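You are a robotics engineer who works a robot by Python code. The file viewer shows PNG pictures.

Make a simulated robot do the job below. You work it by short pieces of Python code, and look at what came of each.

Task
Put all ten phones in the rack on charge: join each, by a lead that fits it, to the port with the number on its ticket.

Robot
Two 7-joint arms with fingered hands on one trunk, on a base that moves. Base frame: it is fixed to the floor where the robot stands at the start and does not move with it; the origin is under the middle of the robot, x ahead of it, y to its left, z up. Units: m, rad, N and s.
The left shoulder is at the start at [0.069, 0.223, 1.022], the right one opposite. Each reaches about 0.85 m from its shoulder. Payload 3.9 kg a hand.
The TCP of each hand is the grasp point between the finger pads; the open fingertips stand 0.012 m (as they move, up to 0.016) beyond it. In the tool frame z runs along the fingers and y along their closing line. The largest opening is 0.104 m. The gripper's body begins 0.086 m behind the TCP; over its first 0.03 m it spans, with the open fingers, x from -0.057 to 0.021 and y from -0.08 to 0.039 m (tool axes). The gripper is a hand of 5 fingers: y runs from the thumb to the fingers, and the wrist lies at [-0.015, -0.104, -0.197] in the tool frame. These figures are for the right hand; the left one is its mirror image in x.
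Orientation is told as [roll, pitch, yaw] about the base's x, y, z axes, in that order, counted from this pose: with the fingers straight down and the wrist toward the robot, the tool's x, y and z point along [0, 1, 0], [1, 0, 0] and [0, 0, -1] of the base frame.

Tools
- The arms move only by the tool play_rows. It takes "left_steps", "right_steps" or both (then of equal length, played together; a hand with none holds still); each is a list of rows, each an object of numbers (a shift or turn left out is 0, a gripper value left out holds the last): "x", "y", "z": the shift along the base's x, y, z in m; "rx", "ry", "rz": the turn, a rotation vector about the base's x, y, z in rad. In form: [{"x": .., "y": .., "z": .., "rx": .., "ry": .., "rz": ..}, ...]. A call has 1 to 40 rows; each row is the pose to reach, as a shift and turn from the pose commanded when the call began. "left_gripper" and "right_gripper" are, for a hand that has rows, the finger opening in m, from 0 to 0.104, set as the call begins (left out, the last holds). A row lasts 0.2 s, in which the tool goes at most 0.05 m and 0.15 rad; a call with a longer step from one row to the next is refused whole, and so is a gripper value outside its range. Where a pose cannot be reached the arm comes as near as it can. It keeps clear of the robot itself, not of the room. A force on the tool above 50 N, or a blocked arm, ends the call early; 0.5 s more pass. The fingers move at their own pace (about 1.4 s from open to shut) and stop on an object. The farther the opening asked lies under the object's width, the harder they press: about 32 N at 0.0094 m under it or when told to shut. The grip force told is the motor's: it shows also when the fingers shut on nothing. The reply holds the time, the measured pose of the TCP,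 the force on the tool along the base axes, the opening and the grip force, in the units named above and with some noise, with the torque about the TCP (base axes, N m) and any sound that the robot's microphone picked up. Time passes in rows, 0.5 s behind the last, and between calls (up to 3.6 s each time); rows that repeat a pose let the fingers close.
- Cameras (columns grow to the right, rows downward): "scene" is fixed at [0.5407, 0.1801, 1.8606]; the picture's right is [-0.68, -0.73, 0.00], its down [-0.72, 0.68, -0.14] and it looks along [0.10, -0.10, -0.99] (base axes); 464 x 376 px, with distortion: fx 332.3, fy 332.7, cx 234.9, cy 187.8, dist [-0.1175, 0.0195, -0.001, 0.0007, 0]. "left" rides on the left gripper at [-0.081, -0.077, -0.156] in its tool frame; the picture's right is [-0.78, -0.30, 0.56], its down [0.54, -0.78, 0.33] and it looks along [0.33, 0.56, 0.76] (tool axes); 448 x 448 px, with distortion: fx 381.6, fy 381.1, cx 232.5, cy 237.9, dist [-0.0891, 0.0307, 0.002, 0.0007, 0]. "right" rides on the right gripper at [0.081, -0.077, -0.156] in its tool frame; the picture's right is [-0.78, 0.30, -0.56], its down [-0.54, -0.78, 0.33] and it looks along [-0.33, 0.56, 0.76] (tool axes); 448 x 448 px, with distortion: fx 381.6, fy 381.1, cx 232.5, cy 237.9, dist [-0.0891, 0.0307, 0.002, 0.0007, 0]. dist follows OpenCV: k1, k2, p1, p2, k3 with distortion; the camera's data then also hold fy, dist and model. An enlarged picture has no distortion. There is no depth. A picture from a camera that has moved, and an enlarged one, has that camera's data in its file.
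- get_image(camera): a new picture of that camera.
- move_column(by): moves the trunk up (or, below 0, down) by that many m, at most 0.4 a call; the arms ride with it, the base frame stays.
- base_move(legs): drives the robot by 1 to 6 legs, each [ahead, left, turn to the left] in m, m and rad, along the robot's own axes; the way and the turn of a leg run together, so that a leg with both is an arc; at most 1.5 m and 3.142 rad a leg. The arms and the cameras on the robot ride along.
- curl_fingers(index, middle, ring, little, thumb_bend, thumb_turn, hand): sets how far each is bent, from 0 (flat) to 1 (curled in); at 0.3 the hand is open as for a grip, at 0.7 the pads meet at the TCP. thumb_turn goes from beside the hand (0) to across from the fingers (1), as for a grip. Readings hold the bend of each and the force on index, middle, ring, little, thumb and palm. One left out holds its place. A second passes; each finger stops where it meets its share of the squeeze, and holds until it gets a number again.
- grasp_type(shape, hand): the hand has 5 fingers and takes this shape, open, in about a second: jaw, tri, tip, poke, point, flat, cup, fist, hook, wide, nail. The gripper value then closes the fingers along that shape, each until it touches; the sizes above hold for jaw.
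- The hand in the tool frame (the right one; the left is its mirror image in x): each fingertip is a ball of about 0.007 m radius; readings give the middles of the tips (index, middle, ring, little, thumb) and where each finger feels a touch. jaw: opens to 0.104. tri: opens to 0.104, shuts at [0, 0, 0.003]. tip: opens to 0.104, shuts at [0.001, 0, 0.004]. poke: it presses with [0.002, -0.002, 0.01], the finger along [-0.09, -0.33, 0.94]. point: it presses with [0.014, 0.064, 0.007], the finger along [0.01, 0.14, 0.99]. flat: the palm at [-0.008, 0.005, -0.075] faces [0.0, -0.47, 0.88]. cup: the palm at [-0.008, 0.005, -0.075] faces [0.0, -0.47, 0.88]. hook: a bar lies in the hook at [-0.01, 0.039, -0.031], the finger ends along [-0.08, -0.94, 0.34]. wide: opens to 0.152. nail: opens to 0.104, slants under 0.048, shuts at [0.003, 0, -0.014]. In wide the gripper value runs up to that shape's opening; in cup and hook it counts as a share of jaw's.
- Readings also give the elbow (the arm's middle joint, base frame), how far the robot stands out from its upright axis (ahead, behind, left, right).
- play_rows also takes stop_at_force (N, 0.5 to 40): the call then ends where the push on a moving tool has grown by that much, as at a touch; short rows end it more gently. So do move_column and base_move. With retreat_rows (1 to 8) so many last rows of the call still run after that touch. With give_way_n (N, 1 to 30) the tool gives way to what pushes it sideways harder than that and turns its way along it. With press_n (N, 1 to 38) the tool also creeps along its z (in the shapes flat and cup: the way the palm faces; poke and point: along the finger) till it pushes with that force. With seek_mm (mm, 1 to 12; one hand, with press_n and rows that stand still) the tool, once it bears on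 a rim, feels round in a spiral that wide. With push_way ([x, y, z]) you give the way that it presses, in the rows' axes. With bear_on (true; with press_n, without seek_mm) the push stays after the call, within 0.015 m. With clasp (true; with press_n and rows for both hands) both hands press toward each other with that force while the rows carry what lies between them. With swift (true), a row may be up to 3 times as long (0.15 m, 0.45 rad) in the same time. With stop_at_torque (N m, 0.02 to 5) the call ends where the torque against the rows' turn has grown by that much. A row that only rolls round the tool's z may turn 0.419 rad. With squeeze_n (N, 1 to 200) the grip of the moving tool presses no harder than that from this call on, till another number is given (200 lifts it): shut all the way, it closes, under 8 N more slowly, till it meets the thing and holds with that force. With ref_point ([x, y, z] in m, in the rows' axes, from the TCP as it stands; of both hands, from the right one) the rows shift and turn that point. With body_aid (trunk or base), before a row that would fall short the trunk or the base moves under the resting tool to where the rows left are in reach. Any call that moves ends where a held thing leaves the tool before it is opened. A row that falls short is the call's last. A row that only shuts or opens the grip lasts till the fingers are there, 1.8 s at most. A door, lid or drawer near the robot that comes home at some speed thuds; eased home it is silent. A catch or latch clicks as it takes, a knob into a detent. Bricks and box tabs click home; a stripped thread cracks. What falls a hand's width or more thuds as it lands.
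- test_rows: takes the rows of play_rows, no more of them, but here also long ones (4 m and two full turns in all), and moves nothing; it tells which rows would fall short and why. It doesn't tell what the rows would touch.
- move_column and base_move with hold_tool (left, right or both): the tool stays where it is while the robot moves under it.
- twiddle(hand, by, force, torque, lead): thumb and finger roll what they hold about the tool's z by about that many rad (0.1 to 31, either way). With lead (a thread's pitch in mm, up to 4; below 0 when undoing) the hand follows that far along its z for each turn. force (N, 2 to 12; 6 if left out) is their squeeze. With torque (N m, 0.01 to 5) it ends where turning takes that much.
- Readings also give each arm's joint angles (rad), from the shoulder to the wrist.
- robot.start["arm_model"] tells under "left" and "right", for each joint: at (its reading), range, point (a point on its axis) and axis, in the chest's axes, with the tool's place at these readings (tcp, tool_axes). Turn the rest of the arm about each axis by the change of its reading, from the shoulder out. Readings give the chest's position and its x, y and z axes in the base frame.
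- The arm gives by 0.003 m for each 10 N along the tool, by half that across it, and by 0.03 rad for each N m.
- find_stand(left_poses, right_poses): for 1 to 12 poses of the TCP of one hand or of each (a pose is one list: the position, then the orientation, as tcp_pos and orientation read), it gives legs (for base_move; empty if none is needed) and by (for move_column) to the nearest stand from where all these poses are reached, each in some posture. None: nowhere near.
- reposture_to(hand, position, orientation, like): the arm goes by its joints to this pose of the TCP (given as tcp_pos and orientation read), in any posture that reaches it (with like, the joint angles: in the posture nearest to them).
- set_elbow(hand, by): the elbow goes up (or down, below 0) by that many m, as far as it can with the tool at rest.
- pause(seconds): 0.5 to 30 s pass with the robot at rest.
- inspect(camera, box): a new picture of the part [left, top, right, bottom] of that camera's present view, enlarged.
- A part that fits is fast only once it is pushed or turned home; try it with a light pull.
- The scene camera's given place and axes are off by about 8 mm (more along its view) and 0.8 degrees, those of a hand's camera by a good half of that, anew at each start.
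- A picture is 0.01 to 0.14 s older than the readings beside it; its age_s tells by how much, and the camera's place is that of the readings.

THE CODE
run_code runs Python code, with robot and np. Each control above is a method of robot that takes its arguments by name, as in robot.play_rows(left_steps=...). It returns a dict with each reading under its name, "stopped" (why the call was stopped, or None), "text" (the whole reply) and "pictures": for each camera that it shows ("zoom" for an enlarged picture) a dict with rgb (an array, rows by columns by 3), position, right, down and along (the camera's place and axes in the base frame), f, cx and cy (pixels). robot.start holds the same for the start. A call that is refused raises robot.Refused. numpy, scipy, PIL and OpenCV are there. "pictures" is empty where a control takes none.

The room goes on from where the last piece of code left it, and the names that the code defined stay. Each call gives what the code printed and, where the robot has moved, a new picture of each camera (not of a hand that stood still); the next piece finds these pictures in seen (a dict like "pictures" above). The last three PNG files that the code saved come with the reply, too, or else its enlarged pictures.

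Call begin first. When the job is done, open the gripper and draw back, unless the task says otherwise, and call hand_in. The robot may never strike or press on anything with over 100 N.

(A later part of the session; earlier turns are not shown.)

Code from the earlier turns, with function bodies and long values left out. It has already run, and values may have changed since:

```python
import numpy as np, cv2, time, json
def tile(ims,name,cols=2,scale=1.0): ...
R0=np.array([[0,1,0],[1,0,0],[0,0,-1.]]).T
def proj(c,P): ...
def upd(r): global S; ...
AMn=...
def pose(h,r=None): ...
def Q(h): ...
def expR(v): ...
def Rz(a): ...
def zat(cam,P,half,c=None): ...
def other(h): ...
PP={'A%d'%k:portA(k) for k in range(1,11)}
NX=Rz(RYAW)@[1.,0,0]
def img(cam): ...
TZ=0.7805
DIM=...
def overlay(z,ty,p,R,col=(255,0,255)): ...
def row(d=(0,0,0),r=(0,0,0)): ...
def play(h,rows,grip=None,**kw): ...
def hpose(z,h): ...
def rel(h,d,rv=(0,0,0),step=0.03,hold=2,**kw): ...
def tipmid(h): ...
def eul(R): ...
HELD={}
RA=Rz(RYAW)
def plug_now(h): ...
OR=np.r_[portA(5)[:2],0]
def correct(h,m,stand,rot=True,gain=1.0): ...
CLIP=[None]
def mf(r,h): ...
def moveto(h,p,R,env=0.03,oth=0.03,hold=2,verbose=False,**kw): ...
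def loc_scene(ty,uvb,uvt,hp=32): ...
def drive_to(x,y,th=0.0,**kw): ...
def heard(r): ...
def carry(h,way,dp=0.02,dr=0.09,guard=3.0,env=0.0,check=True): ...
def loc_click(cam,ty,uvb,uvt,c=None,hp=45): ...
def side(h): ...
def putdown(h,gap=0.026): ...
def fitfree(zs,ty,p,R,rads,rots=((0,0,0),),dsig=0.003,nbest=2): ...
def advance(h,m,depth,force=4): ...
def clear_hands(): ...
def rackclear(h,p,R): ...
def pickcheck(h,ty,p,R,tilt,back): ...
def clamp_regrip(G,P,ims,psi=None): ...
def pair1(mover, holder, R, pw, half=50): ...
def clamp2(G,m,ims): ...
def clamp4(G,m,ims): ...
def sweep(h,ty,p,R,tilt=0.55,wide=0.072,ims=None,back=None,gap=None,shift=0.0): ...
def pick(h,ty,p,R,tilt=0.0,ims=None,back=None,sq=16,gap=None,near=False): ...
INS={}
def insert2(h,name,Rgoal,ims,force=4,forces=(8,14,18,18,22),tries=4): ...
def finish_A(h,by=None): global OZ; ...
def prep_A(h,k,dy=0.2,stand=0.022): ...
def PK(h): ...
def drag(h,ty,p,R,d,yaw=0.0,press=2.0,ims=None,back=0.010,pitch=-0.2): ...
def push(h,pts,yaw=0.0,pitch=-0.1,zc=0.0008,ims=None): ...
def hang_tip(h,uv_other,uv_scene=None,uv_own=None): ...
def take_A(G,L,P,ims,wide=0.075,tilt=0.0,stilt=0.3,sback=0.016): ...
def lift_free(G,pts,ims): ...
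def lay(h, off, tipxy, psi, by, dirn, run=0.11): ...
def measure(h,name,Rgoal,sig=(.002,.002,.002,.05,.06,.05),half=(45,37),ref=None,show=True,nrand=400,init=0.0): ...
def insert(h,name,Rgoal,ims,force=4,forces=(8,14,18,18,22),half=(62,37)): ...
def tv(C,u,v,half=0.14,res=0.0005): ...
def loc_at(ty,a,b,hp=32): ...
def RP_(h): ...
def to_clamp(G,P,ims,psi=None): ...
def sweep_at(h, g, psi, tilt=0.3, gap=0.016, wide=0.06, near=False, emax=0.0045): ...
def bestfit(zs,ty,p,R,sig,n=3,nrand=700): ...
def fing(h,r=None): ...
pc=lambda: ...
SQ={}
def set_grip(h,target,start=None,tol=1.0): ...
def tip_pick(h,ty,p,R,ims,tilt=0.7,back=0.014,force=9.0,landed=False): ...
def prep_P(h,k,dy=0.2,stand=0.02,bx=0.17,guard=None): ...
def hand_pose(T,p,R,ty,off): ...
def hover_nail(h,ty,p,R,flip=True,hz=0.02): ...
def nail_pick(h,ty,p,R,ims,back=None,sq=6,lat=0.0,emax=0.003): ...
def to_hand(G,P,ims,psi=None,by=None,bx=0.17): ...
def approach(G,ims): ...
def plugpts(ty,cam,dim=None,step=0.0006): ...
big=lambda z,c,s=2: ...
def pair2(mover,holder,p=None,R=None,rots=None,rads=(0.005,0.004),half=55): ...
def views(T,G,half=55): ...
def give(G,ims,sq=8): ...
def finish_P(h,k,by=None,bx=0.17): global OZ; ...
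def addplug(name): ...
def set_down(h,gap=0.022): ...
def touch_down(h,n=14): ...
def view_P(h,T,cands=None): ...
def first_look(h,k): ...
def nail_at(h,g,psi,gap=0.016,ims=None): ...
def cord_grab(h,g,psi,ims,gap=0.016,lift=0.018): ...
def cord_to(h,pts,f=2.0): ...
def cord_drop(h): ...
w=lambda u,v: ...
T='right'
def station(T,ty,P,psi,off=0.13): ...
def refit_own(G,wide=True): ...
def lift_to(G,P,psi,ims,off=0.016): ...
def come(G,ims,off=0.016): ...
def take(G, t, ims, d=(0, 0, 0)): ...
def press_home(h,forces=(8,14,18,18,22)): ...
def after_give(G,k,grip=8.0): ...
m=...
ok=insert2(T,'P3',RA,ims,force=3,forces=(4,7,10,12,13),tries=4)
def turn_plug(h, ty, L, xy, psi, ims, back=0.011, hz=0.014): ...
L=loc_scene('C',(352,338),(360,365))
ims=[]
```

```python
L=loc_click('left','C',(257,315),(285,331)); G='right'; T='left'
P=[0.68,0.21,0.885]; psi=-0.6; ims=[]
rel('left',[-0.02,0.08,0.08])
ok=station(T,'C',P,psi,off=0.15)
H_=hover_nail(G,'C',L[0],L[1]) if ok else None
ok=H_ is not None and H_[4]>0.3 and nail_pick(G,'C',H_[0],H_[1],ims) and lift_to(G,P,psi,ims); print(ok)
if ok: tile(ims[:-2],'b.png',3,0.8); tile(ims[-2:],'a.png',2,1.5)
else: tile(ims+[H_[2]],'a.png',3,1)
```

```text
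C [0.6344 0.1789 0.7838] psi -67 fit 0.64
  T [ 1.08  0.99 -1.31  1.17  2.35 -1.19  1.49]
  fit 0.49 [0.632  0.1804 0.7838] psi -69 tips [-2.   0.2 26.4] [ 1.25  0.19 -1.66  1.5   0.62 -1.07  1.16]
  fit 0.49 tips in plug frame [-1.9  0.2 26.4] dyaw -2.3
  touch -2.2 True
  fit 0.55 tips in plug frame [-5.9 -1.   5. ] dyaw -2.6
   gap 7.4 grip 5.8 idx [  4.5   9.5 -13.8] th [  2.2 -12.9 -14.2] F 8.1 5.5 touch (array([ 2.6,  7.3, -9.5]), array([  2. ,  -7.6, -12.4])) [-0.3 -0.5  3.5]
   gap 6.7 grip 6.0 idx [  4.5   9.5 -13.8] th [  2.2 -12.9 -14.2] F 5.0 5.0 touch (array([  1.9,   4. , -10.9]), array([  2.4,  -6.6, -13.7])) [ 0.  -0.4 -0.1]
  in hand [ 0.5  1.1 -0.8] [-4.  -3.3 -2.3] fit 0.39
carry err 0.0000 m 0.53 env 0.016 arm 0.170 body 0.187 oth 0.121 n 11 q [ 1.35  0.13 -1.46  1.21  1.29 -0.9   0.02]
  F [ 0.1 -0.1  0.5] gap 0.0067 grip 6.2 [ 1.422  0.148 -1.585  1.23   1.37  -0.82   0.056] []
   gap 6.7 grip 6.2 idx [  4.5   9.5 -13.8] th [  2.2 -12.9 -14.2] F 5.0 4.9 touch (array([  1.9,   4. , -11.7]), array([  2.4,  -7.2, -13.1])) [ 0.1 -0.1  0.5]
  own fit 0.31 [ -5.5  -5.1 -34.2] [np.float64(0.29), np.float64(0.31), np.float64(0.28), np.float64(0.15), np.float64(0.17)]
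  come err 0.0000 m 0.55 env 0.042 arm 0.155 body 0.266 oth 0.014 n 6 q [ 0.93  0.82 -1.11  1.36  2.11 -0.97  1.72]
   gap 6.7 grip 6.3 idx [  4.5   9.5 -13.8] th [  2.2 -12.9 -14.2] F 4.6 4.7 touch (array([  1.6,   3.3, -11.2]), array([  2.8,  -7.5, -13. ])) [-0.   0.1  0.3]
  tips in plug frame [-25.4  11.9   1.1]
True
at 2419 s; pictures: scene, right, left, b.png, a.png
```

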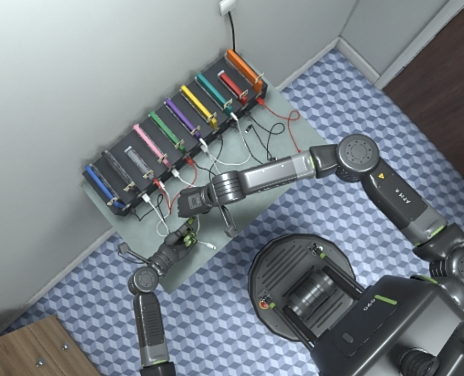

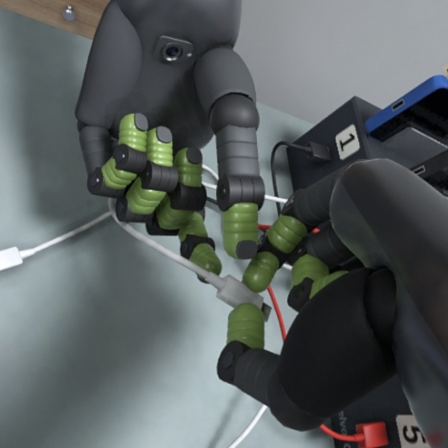

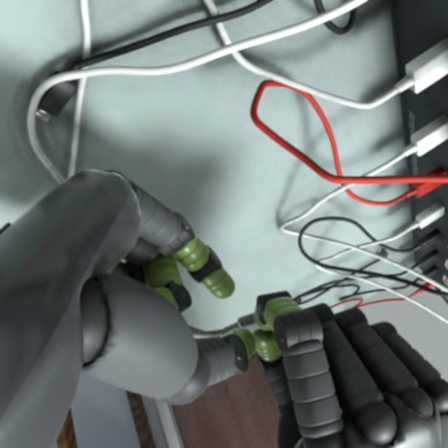

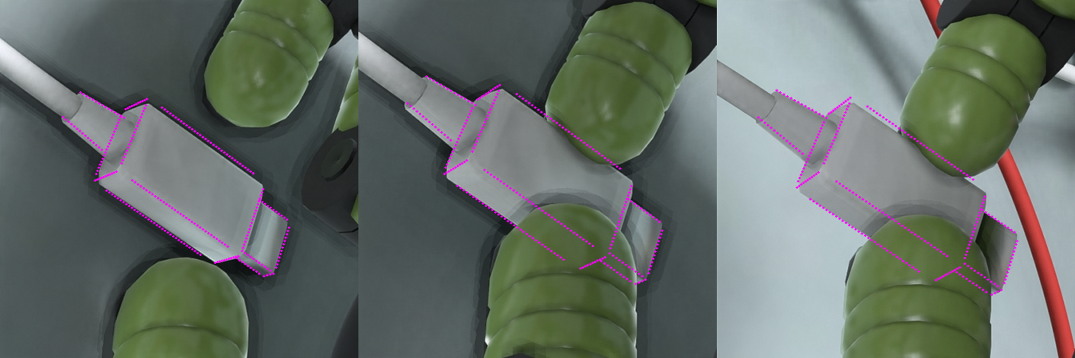

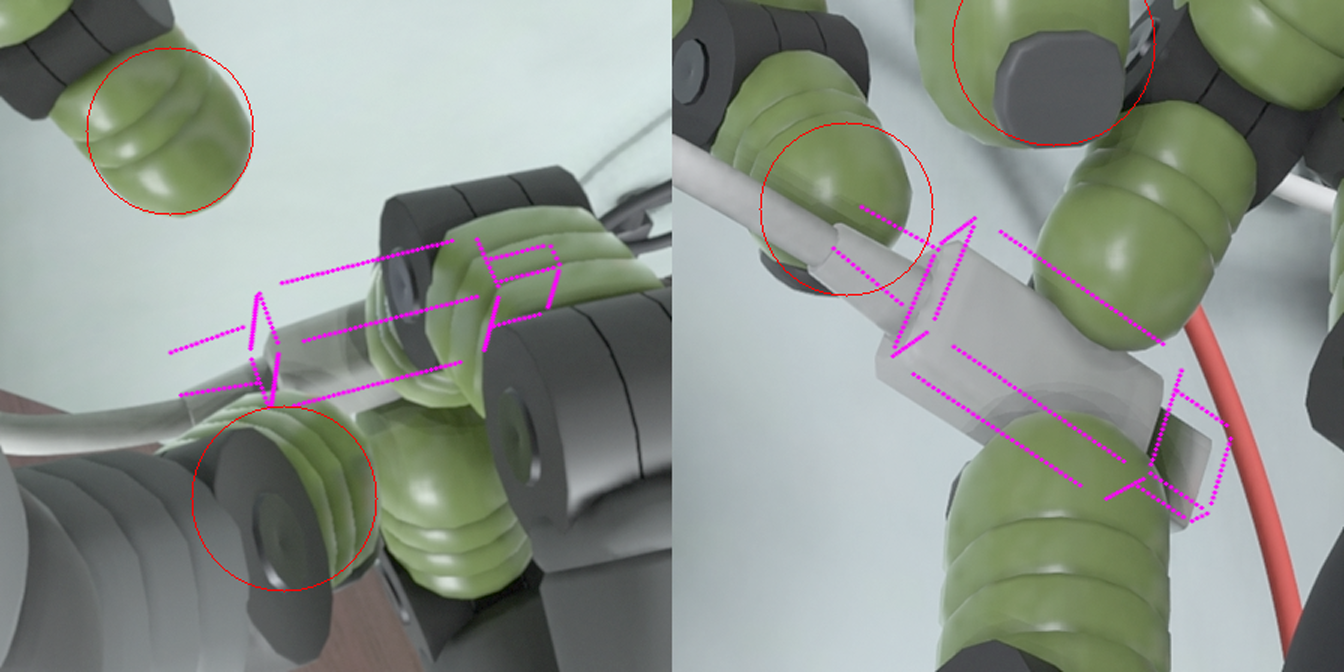

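```python
def shift_fix(G,t,dT,dG,dB,scale=1.5):
    # pixel shifts (real minus drawn) of the plug in the taker's view, and of plug and taker's tips in the giver's view
    zs=INS['zs']; p,R=plug_now(G); c=p-0.018*R[:,0]; A=[];b=[]
    for z,d in ((zs[0],np.array(dT,float)),(zs[1],np.array(dG,float)-dB)):
        J=np.array([(np.array(proj(z,c+R[:,i]*1e-3))-proj(z,c)) for i in range(3)]).T; A.append(J); b.append(d/scale)
    x=np.linalg.lstsq(np.vstack(A),np.concatenate(b),rcond=None)[0]; print('  plug shift',x.round(1),'resid',(np.vstack(A)@x-np.concatenate(b)).round(0)); return np.array(t)-x
t=shift_fix(G,[-25.4,11.9,1.1],(5,38),(-17,14),(-22,-3)); print(t)
ims=[]; ok=take(G,t,ims); print(ok); tile(ims,'a.png',2,1.1)
```

```text
plug shift [-0.  -2.8  2.3] resid [ 1.  0. -1. -0.]
[-25.3975  14.6725  -1.2152]
  F [0.2 0.1 0.3]
  tips in plug frame [-18.7  -3.5   1.8]
   gap 1.1 grip 6.2 idx [-0.8  9.1  3.9] th [ 0.  -7.5  2.5] F 6.8 6.4 touch (array([-1.2,  4.2,  4.2]), array([ 0. , -1.9,  2.7])) [-0.1  0.2 -0.2]
   gap 6.7 grip 6.1 idx [  4.5   9.5 -13.8] th [  2.2 -12.9 -14.2] F 4.4 4.7 touch (array([  2.9,   3.2, -12.6]), array([  2.7,  -8. , -13.7])) [ 0.1 -0.1  0.2]
   gap 1.0 grip 6.1 idx [-0.8  9.1  3.9] th [ 0.  -7.5  2.5] F 6.8 6.6 touch (array([-1.2,  3.9,  4.5]), array([ 0.5, -2.7,  2.8])) [-0.  -0.2  0.1]
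   gap 0.4 grip 8.0 idx [-2.7  8.6  3.6] th [ 1.6 -8.2  3.6] F 8.7 8.6 touch (array([-1.3,  4.3,  3.8]), array([ 0.5, -3.6,  2.9])) [-0.  -0.1  0.2]
  in hand [ 3.  -1.9 -1.5] [ 3.5 -5.9 -2.8] fit 0.39 differ [-1.8 -2.7  0. ]
True
at 2427 s; pictures: scene, right, left, a.png
```

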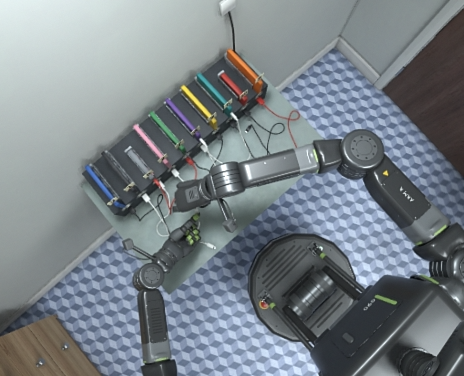

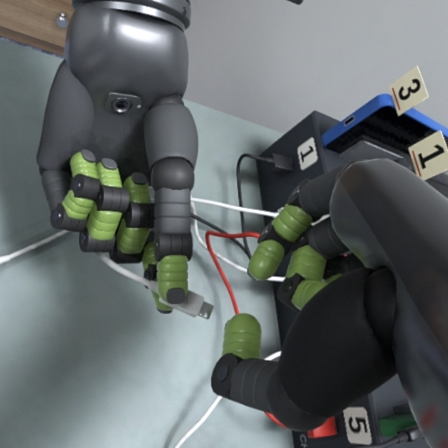

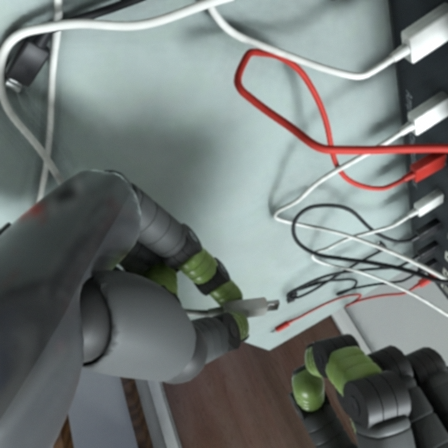

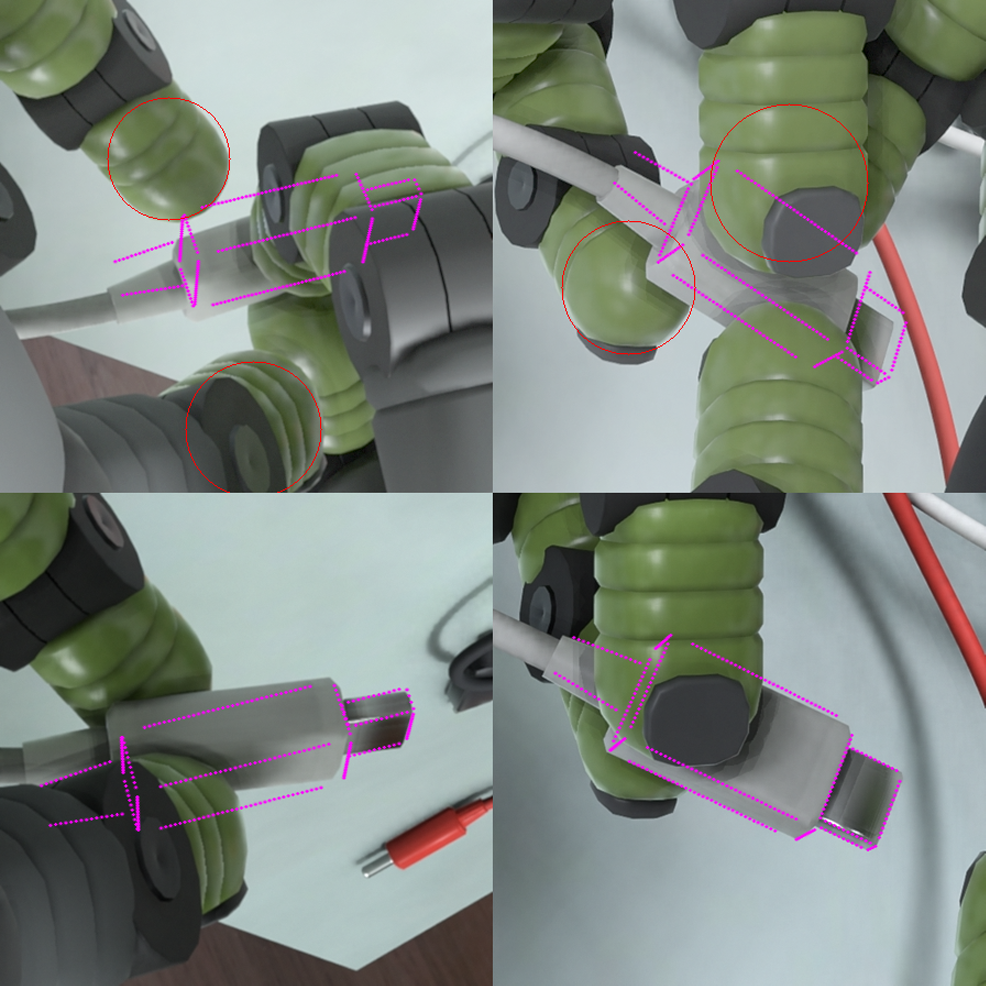

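```python
r=play(T,[row()]*3,squeeze_n=6); SQ[T]=6; fing(T)
H=HELD[T]; H['Rt']=H['Rt']@expR([0,0,0.07]); 
def after_give(G,k,grip=8.0):
    T=other(G); s=side(G)
    if S[T+'_grip_force']<0.7*SQ[T] and S[T+'_grip_force']<6 and not set_grip(T,grip,start=12): return False
    rel(G,[-0.02,0.05*s,0.04])
    p=plug_now(T)[0]; y=PP['P%d'%k][1]
    if moveto(G,[0.62,s*max(s*p[1],s*y)+s*0.30,1.0],Rz(-s*1.2)@R0) is None: return False
    p,R=plug_now(T)
    if carry(T,[(np.r_[min(p[0],0.71),p[1]*0.6+0.4*y,0.915],Rz(0.5*s))],guard=None) is None: return False
    fing(T); return prep_P(T,k)
ok=after_give(G,4); print(ok); fing(T)
if ok: m=first_look(T,4); tile(m['ims'],'a.png',2,1.2)
```

```text
gap 0.2 grip 6.1 idx [-1.   8.1  3.7] th [ 1.6 -8.2  3.6] F 7.1 7.1 touch (array([-0.4,  4. ,  4.1]), array([ 0.2, -3.4,  2.5])) [-0.   0.2 -0.1]
carry err 0.0001 m 0.25 env 0.053 arm 0.179 body 0.187 oth 0.212 n 17 q [ 1.23  0.54 -1.42  1.95  0.45 -1.75  2.54]
  F [-0.1  0.1 -0.1] gap 0.0003 grip 6.0 [ 1.564  0.529 -1.801  1.957  0.667 -1.593  2.789] []
   gap 0.3 grip 6.0 idx [-1.   9.   5.2] th [ 1.6 -8.2  3.6] F 6.5 6.5 touch (array([0.8, 4.2, 4.2]), array([-0.5, -1.9,  4.1])) [-0.1  0.1 -0.1]
base [0.1707, -0.0171, 0.007]
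carry err 0.0001 m 0.17 env 0.032 arm 0.189 body 0.197 oth 0.239 n 10 q [ 1.24  0.49 -1.33  1.55  0.45 -1.81  2.63]
  F [ 0.4  0.2 -0.2] gap 0.0003 grip 5.6 [ 1.529  0.506 -1.742  1.567  0.744 -1.665  2.857] []
view right [ 0.641 -0.184  1.031] -1.0 (90, 300) err 0.0000 m 0.70 env 0.069 arm 0.145 body 0.210 oth 0.094 n 10 q [ 0.97  0.44 -0.7   1.27  2.16 -0.92 -1.59]
True
   gap 0.3 grip 5.9 idx [-1.   9.   5.2] th [ 1.6 -8.2  3.6] F 6.5 6.5 touch (array([-0.1,  4.1,  4.7]), array([ 0.3, -2. ,  3.9])) [-0.2 -0.   0.1]
lock 0.76 0.39 fit 0.41 tip-port [-21.2   1.6   0.3] ang [-3.8  4.7 -5.7]
at 2445 s; pictures: scene, right, left, a.png
```

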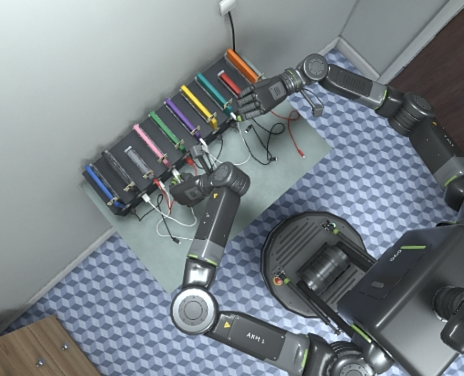

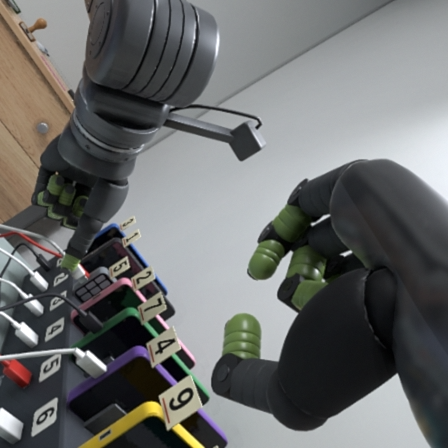

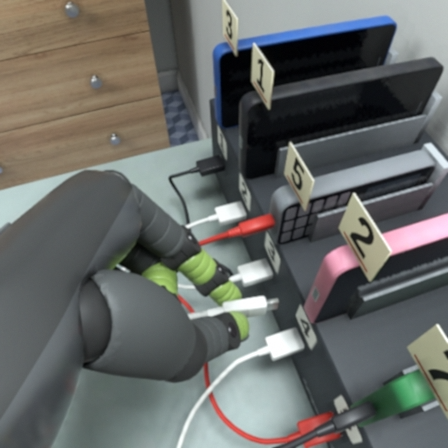

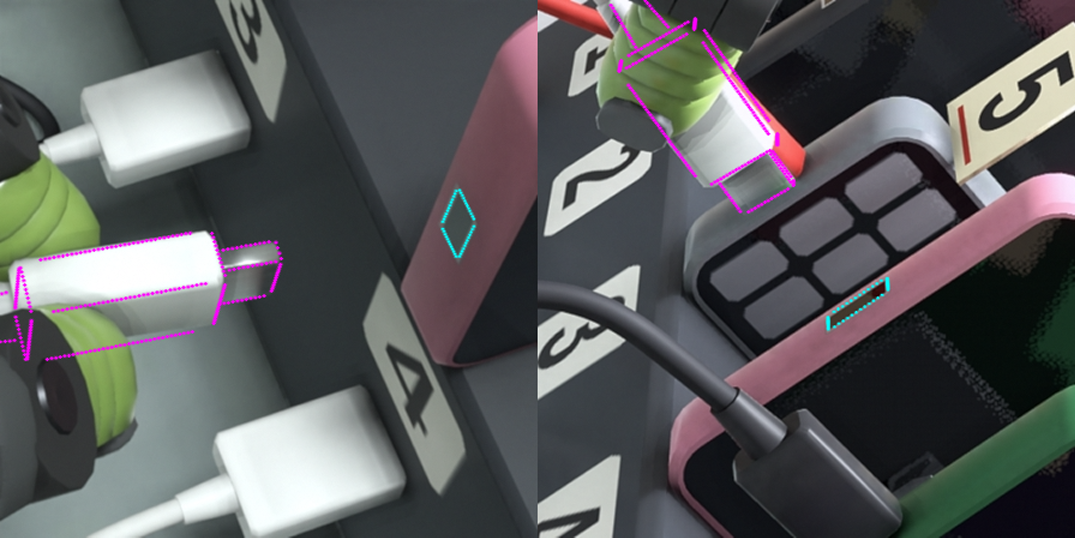

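```python
z=m['zb']; u=proj(z,PP['P4']); crop=lambda im: cv2.resize(cv2.getRectSubPix(im,(112,112),(float(u[0]),float(u[1]))),None,fx=4,fy=4,interpolation=cv2.INTER_CUBIC)
a=[crop(z['rgb']),crop(m['ims'][1])]
correct(T,m,0.006); print(Q(T))
m=measure(T,'P4',RA,ref=INS['ref'],sig=(.002,.002,.002,.035,.04,.035),show=False); tile(a+m['ims'],'a.png',2,1)
```

```text
[ 1.499  0.405 -1.766  1.454  0.674 -1.73   2.951]
lock 0.75 0.98 fit 0.43 tip-port [-5.2  0.3 -0.1] ang [ 1.3 -1.9 -1.3]
at 2447 s; pictures: scene, left, a.png
```

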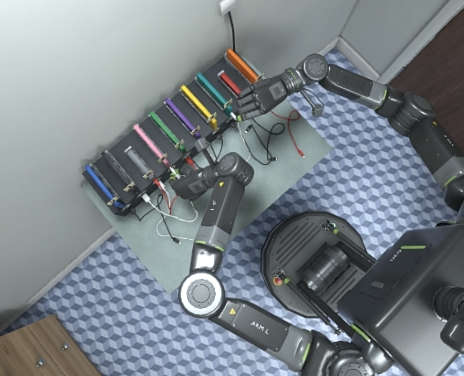

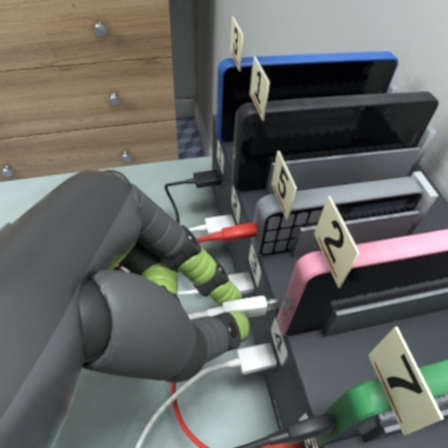

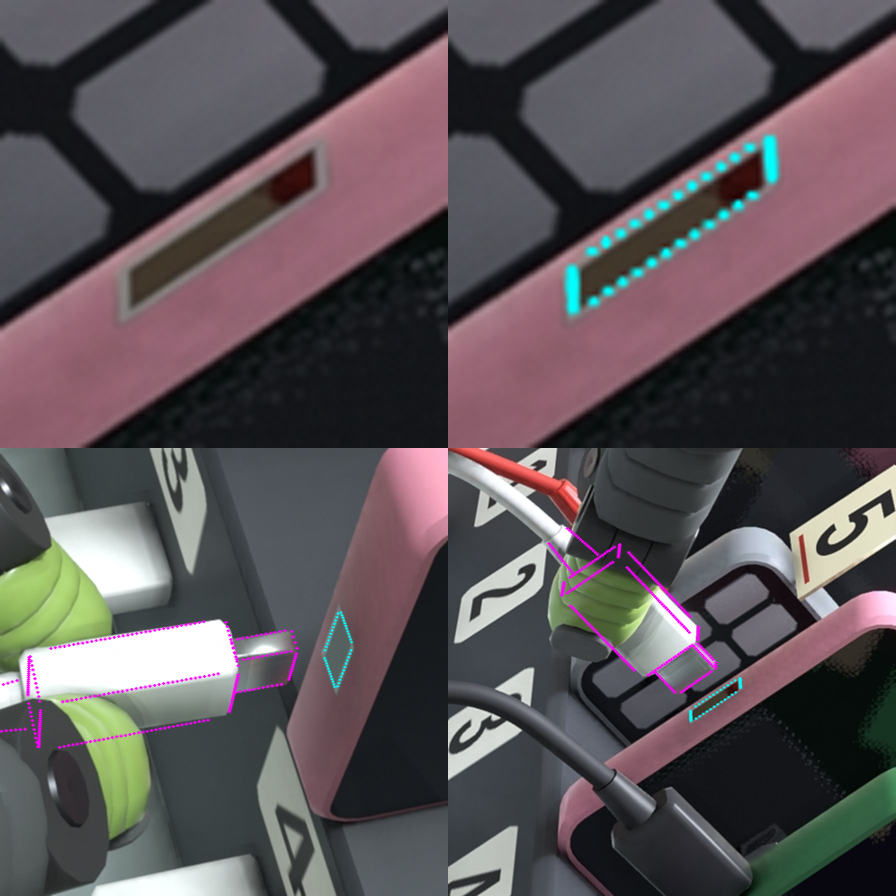

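```python
print(AMn['left']['rng'][4:]); r=upd(robot.set_elbow(hand=T,by=-0.04)); print(Q(T),r['stopped']); ims=[]
ok=insert2(T,'P4',RA,ims,force=3,forces=(4,6,9,11,13,13),tries=4); print(ok); fing(T); tile(ims,'c.png',2,1)
```

```text
[[-2.8623  2.8623]
 [-2.0071  2.0071]
 [-3.002   3.002 ]]
[ 1.365  0.415 -1.564  1.45   0.511 -1.799  2.838] None
lock 0.76 0.99 fit 0.44 tip-port [-4.6  0.1 -0.5] ang [ 1.8 -1.9 -1.6]
  advance stopped in row 10 (l [-1.8 -0.1  1.5] []
lock 0.37 0.97 fit 0.39 tip-port [1.2 0.3 0.5] ang [ 2.9 -2.1 -2.9]
lock 0.78 0.97 fit 0.46 tip-port [-2.9 -0.5  1.4] ang [ 2.5 -2.2 -1.9]
lock 0.76 0.98 fit 0.44 tip-port [-5.3  0.3 -0.4] ang [ 2.8 -2.  -2.1]
  advance stopped in row 10 (l [-1.9  0.2 -1. ] []
lock 0.39 0.97 fit 0.40 tip-port [1.7 0.3 1.2] ang [ 3.8 -5.  -3.8]
  press 4 [-28.7  60.3 916. ] [-3.3  0.3 -0.7] 5.6 []
  press 6 [-30.1  58.8 916.3] [-5.6  0.4 -0.9] 6.6 []
   gap 0.1 grip 17.0 idx [-0.4  7.8  4.4] th [ 1.5 -7.6  2.4] F 17.2 17.4 touch (array([-0.5,  3.6,  4.5]), array([ 0.9, -2.4,  2.8])) [-5.9  0.3 -1.1]
  press 9 [-28.   60.3 915.1] [-8.   0.9 -1.2] 17.5 []
  press 11 [-27.8  60.  914.7] [-10.5   0.9  -1.4] 16.9 []
  press 13 [-26.2  60.1 914.3] [-12.2   0.8  -1.4] 18.0 []
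  press 13 [-26.3  60.  914.3] [-12.6   1.1  -1.7] 17.0 []
lock 0.42 0.97 fit 0.33 tip-port [1.9 0.3 1.6] ang [ 4.3 -5.1 -3.1]
False
   gap 0.2 grip 17.0 idx [-1.1  9.   3.8] th [ 1.1 -6.8  3. ] F 17.9 18.7 touch (array([0.6, 5.3, 3.9]), array([ 0.2, -2.5,  3.7])) [-12.6   1.1  -1.7]
at 2470 s; pictures: scene, left, c.png
```

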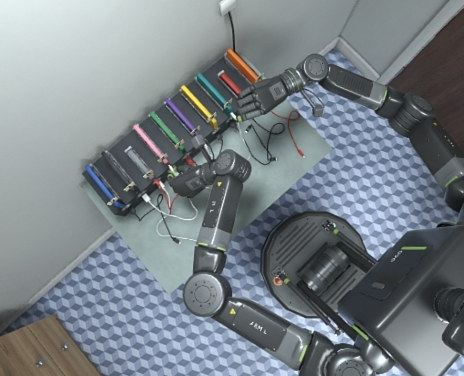

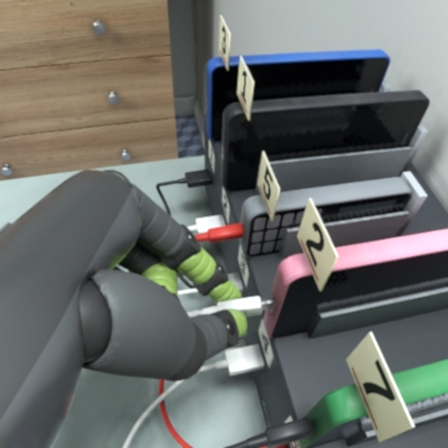

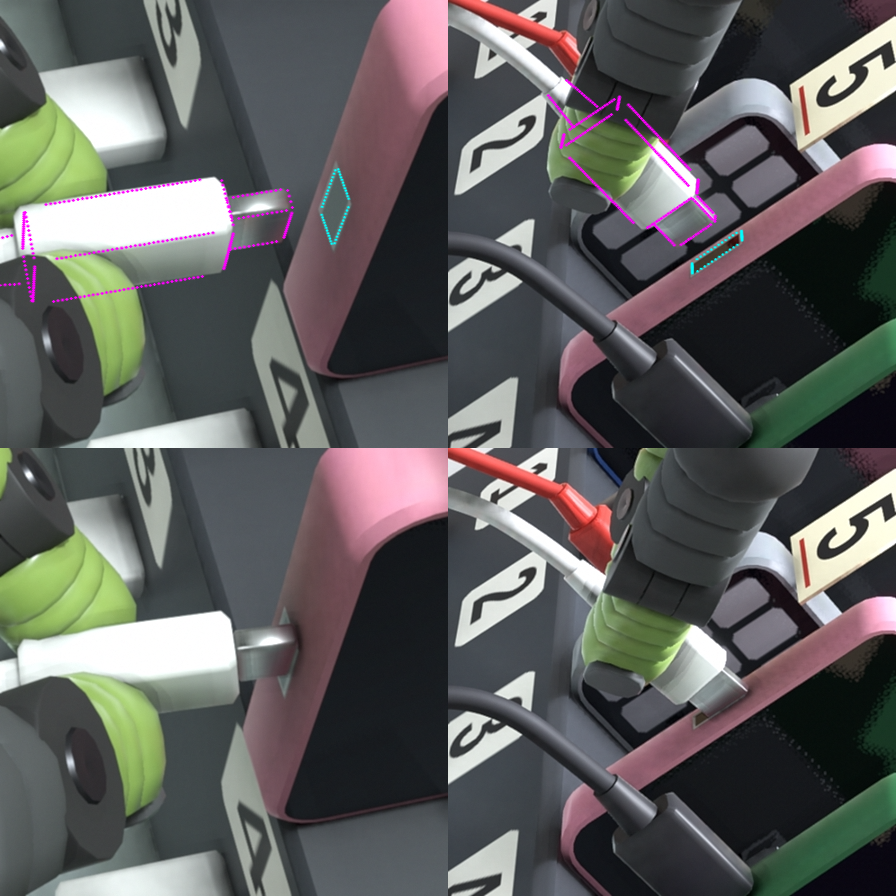

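```python
def back_off(h,d=0.008,sq=7):
    play(h,[row(-NX*0.0015)]*3); play(h,[row()]*3,squeeze_n=sq); SQ[h]=sq
    rel(h,-d*NX,step=0.003,hold=3); fing(h)
def relook(h,k):
    CLIP[0]=None
    m=measure(h,'P%d'%k,RA,sig=(.002,.002,.002,.05,.08,.05),half=(45,37),nrand=800,show=False); INS.update(ref=m['zb'],m=m); return m
back_off(T); m=relook(T,4); tile(m['ims'],'a.png',2,1.3)
```

```text
gap 0.2 grip 7.4 idx [-1.1  9.   3.8] th [-1.9 -6.7  3.5] F 7.3 7.3 touch (array([-2.9,  4. ,  3.3]), array([-2.3, -1.9,  4.1])) [-0.1 -0.1 -0. ]
lock 0.33 0.43 fit 0.28 tip-port [0.7 2.2 5.5] ang [  2.5 -10.4  -1.3]
at 2473 s; pictures: scene, left, a.png
```

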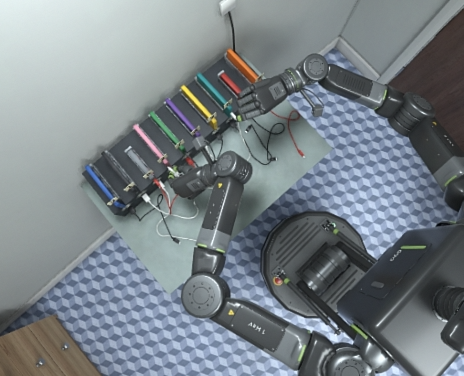

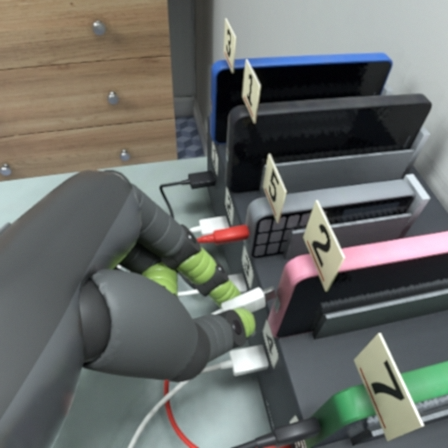

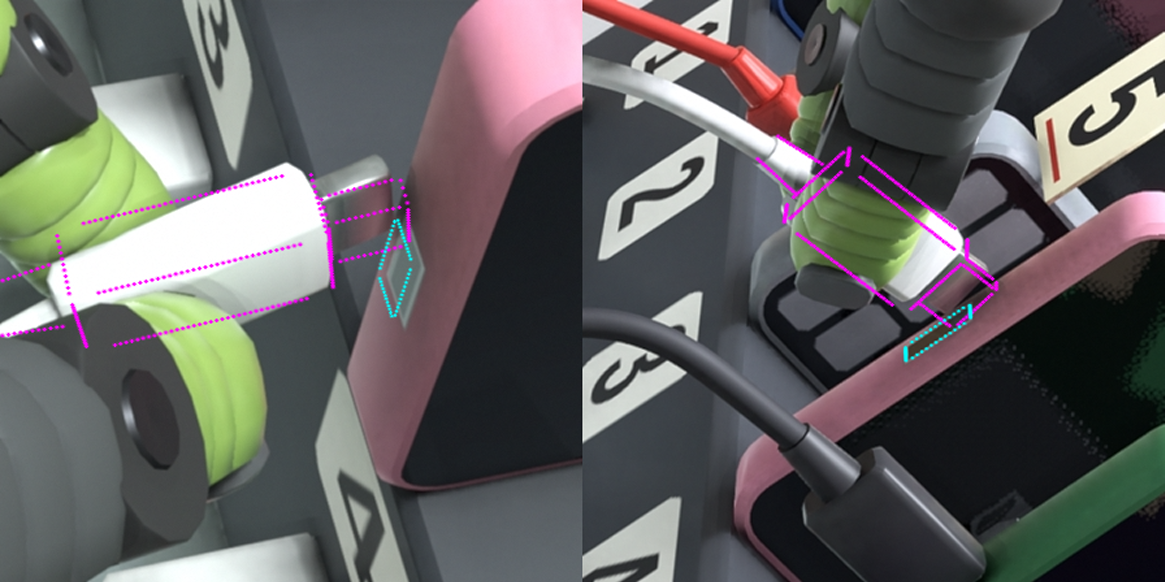

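```python
rel(T,-0.02*NX,step=0.005,hold=3); fing(T)
def refit2(h,rots,half=50,rads=(0.007,0.008)):
    H=HELD[h]; ty=H['ty']; p,R=plug_now(h); c=p-0.008*R[:,0]; zs=[zat(h,c,half),zat(other(h),c,37)]; ph,Rh=hpose(zs[0],h)
    ps,R2,sc=fitfree(zs,ty,ph+Rh@H['pt'],Rh@H['Rt'],list(rads),rots,nbest=3)
    H.update(pt=Rh.T@(ps[0]-ph),Rt=Rh.T@R2); print('  fit %.2f'%sc,'rpy',eul(R2),'tips in plug frame',(R2.T@(ph+Rh@tipmid(h)-ps[0])*1e3).round(1),'differ',((ps[0]-ps[1])*1e3).round(1))
    return [overlay(z,ty,q,R2) for z,q in zip(zs,ps)]
ims=refit2(T,[(0,b,c) for b in (-0.5,-0.35,-0.2) for c in (-0.1,0,0.1,0.2)]); tile(ims,'a.png',2,1.3)
```

```text
gap 0.2 grip 6.7 idx [-1.1  9.   3.8] th [ 0.3 -8.9  3.8] F 7.3 7.3 touch (array([-0.7,  3.6,  4. ]), array([-0.5, -2.2,  4.2])) [-0.3 -0.  -0.1]
  fit 0.50 rpy [ 1.1 -7.6  2. ] tips in plug frame [-17.3  -0.9   2.3] differ [ 3.4  3.3 -4.7]
at 2474 s; pictures: scene, left, a.png
```

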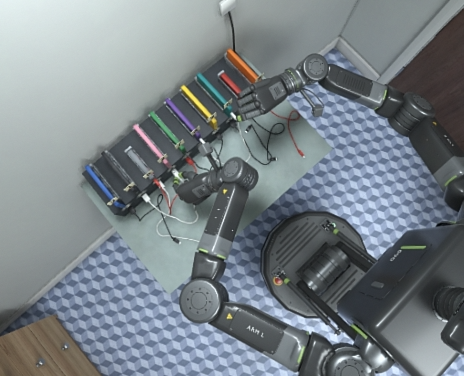

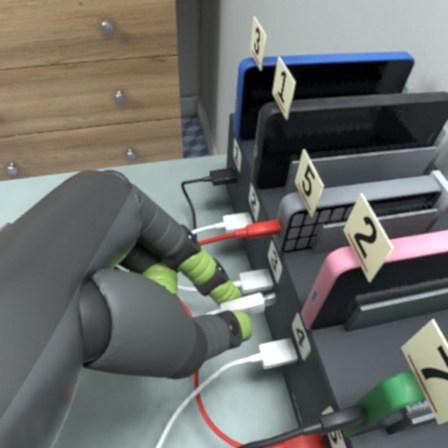

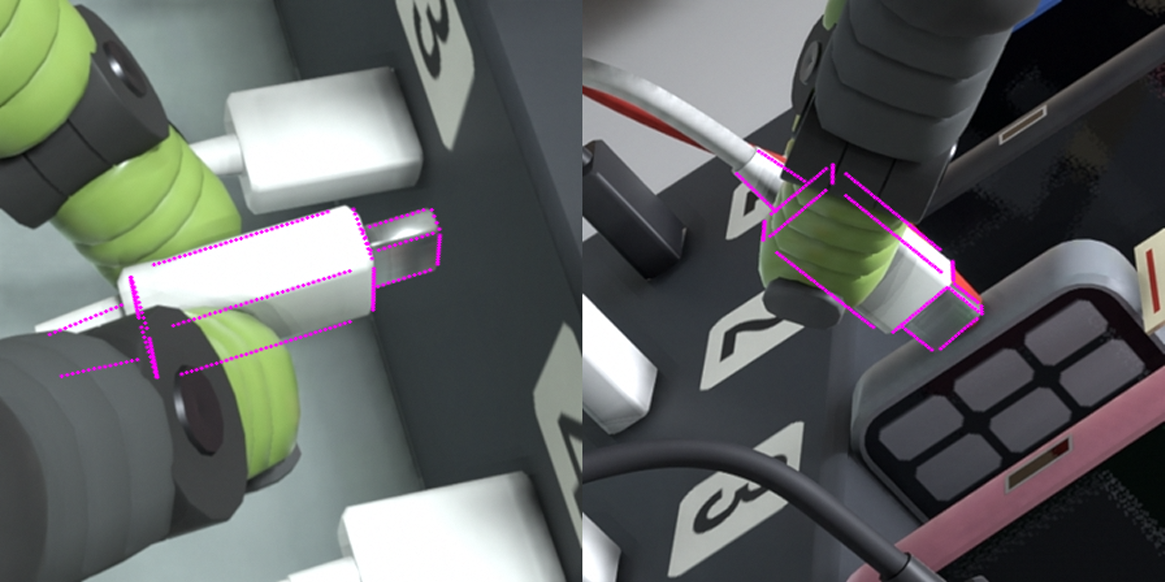

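```python
PP['P4']=PP['P4']+0.0015*NX
def align(h,name,stand=0.004,n=4,tol=0.0008,atol=2.0):
    for i in range(n):
        CLIP[0]=None; m=measure(h,name,RA,ref=INS['ref'],sig=(.002,.002,.002,.035,.04,.035),show=False); INS['m']=m
        if m['sc']<0.25 or m['sb']<0.5: print('poor view'); return None
        if np.abs(m['e'][1:]).max()<tol and np.abs(m['ang']).max()<atol+0.5*i and m['e'][0]>-0.007: break
        if i<n-1: correct(h,m,stand,rot=np.abs(m['ang']).max()>1.5,gain=0.75)
    HELD[h].update(pt=m['pt'],Rt=m['Rt']); return m
def enter(h,name,m,f=4):
    l=DIM[HELD[h]['ty']][3]; r=advance(h,m,l*0.8,3); snd=heard(r)
    snd+=press_home(h,(f,)); CLIP[0]=PP[name]
    m2=measure(h,name,RA,ref=INS['ref'],sig=(.002,.002,.002,.035,.06,.035),show=False); return m2,snd
m=relook(T,4); correct(T,m,0.006); m=align(T,'P4')
if m is not None:
    m2,snd=enter(T,'P4',m); tile(m['ims']+[m2['za']['rgb'],m2['zb']['rgb']],'a.png',2,1.1); fing(T)
```

```text
lock 0.71 0.39 fit 0.42 tip-port [-22.1   1.6   3.5] ang [ 1.1 -9.3  3.4]
lock 0.71 0.98 fit 0.45 tip-port [-4.8 -2.6  0.1] ang [-0.1  1.8 -2.8]
lock 0.69 0.99 fit 0.44 tip-port [-5.3 -0.6 -0.3] ang [ 1.2  0.5 -0.7]
  advance stopped in row 10 (l [-1.4  0.7  0.2] []
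  press 4 [-26.8  60.9 915.5] [-3.   0.7  0.6] 7.0 []
lock 0.50 0.97 fit 0.35 tip-port [-0.8 -5.2  0.3] ang [ 2.3  1.  -4.8]
   gap 0.2 grip 7.0 idx [-1.1  8.2  4.6] th [ 1.3 -7.7  3.5] F 7.9 7.8 touch (array([0.5, 3.8, 4.3]), array([ 1.2, -2.1,  2.5])) [-3.   0.7  0.6]
at 2482 s; pictures: scene, left, a.png
```

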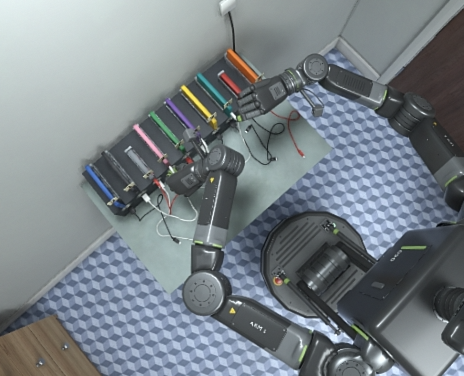

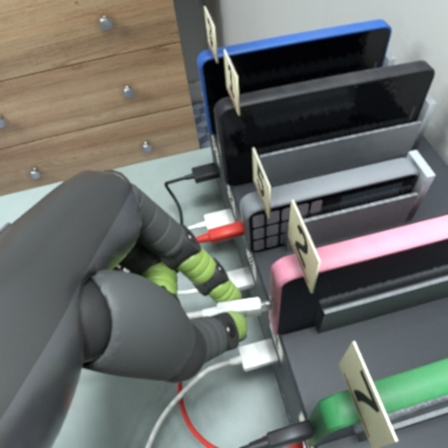

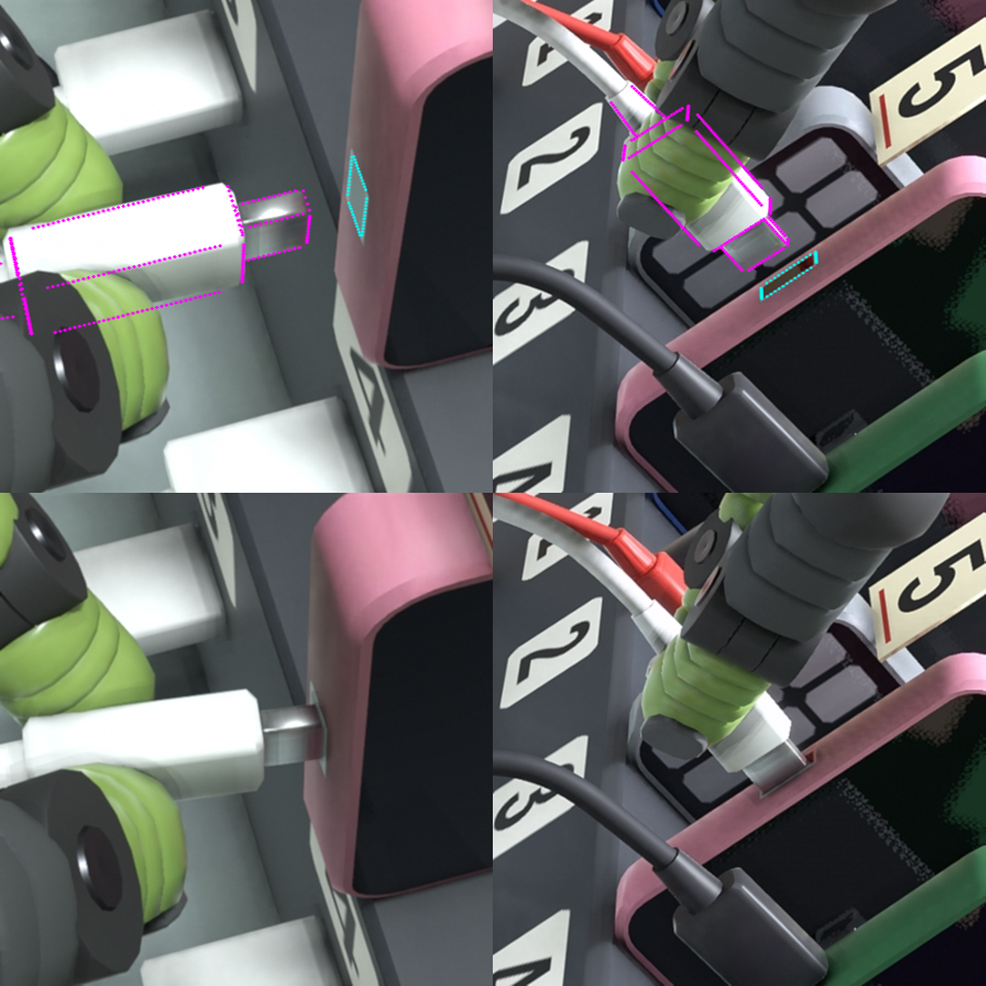

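```python
def mouth(h,name,s=3):
    out=[]
    for cam in (h,other(h)):
        z=zat(cam,PP[name]-0.003*NX,37); u=proj(z,PP[name]-0.003*NX); w=448//s*(2 if cam==h else 1)
        out.append(cv2.resize(cv2.getRectSubPix((255*(z['rgb']/255.)**0.8).astype(np.uint8),(w,w),(float(u[0]),float(u[1]))),(560,560),interpolation=cv2.INTER_CUBIC))
    return out
tile(mouth(T,'P4'),'a.png',2,1)
```

```text
at 2482 s; pictures: a.png
```

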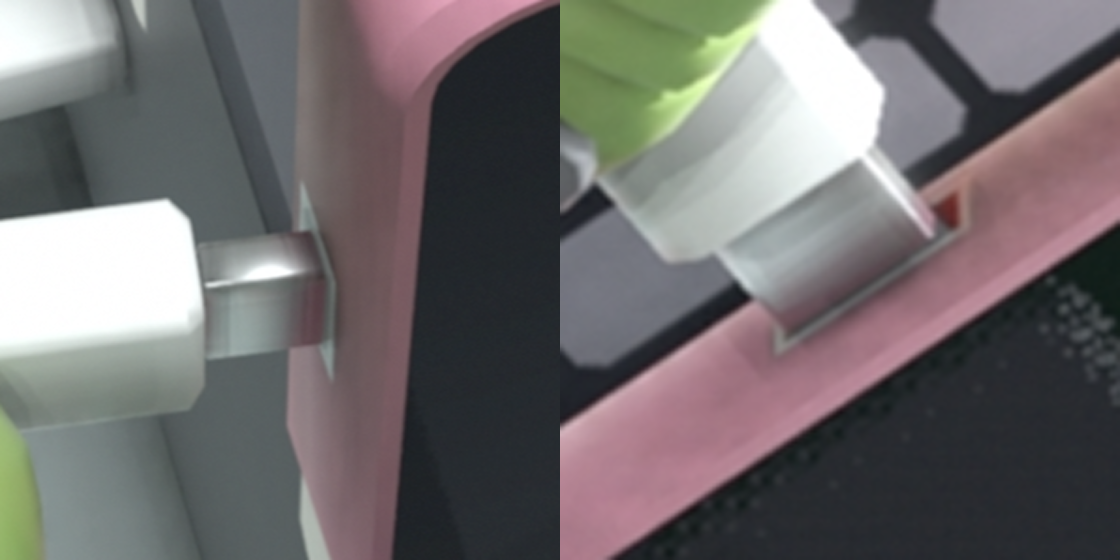

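```python
r=play(T,[row()]*4,grip=0.0,squeeze_n=14); SQ[T]=15; fing(T)
snd=press_home(T,(7,)); tile(mouth(T,'P4'),'a.png',2,1)
```

```text
gap 0.2 grip 14.5 idx [-1.3  7.9  4.3] th [ 1.3 -7.7  3.5] F 14.6 14.4 touch (array([-0.5,  4.5,  4.1]), array([ 1.5, -1.6,  3.2])) [-3.9  0.8  0.5]
  press 7 [-26.1  61.6 914.6] [-5.7  0.9  0.8] 14.6 []
at 2485 s; pictures: scene, a.png
```

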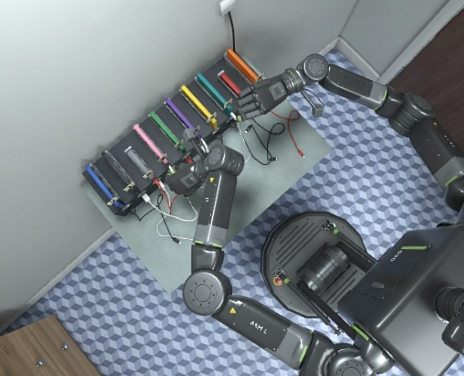

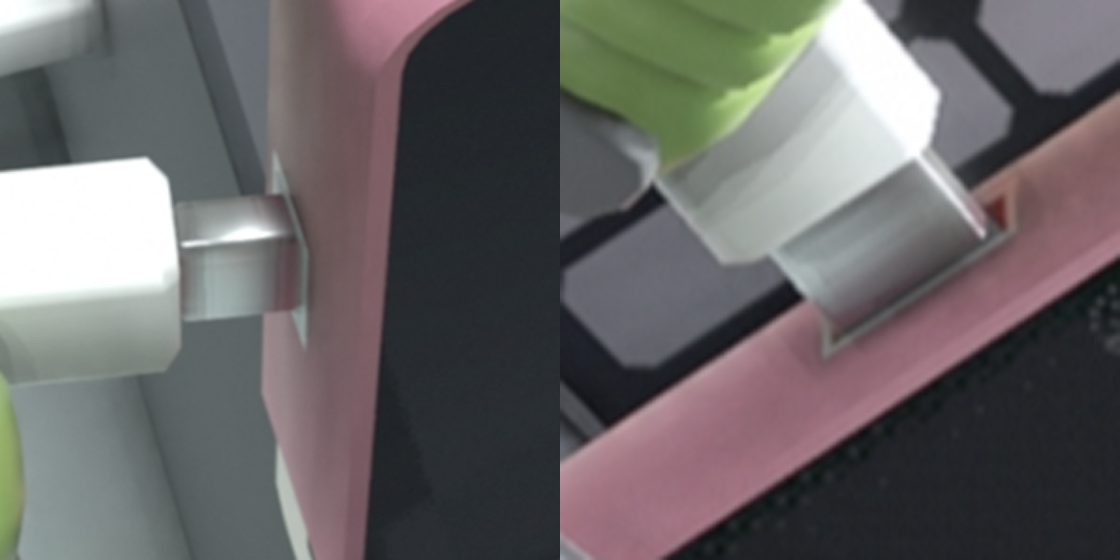

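```python
r=play(T,[row()]*3,grip=0.0,squeeze_n=17); SQ[T]=17
snd=press_home(T,(10,)); a=mouth(T,'P4')
if not snd: snd=press_home(T,(12,)); a+=mouth(T,'P4')
fing(T); tile(a,'a.png',2,0.8)
```

```text
press 10 [-22.5  60.4 915.2] [-7.2  1.4 -0. ] 16.8 ['heard: snap']
   gap 0.2 grip 16.8 idx [-1.9  9.4  5.8] th [ 1.4 -6.4  2.4] F 17.4 17.9 touch (array([-0.9,  5. ,  4.5]), array([-0.7, -1.1,  2.3])) [-7.2  1.4 -0. ]
at 2488 s; pictures: scene, left, a.png
```

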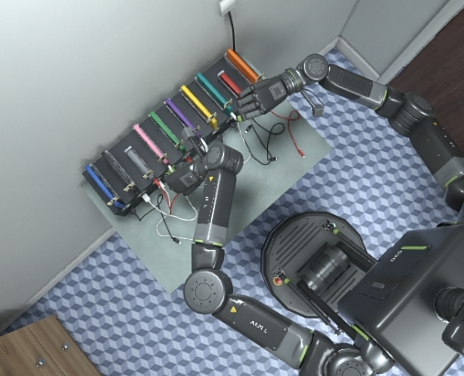

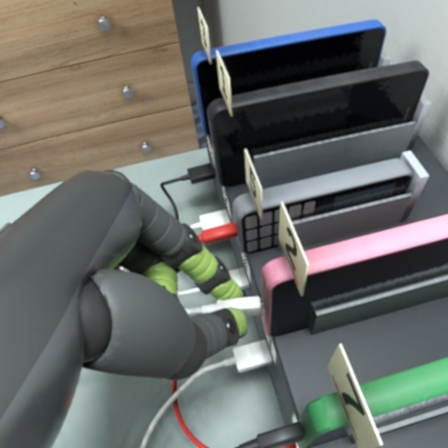

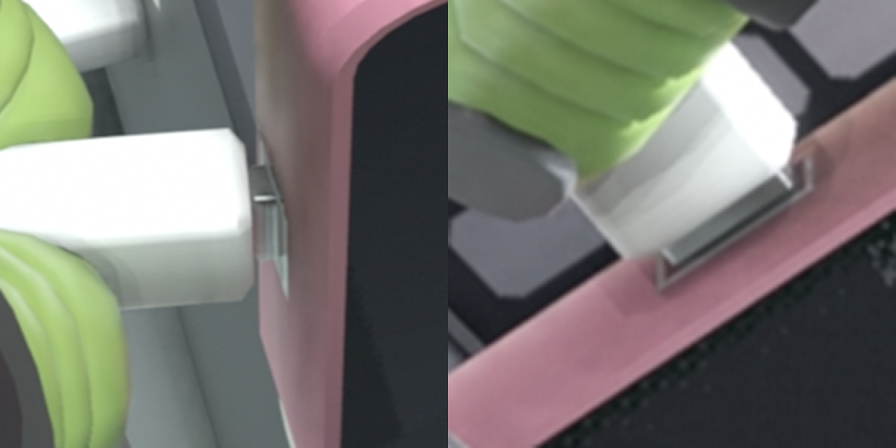

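```python
def seat(h,F=12,n=8):
    r=play(h,[row()]*n,press_n=F,push_way=[float(v) for v in NX]); print('  seat',(RA.T@(pose(h)[0]-OR)*1e3).round(1),mf(r,h).round(1),heard(r)); return r
seat(T,12,10); a=mouth(T,'P4'); fing(T); tile(a,'a.png',2,0.8)
```

```text
seat [-21.4  61.1 914.6] [-10.3   0.5  -0.2] []
   gap 0.2 grip 16.8 idx [-1.9  9.4  5.8] th [ 0.8 -5.9  2.2] F 17.5 19.0 touch (array([-1. ,  5.1,  4.3]), array([-0.2, -0.8,  3.1])) [-10.3   0.5  -0.2]
at 2490 s; pictures: scene, a.png
```

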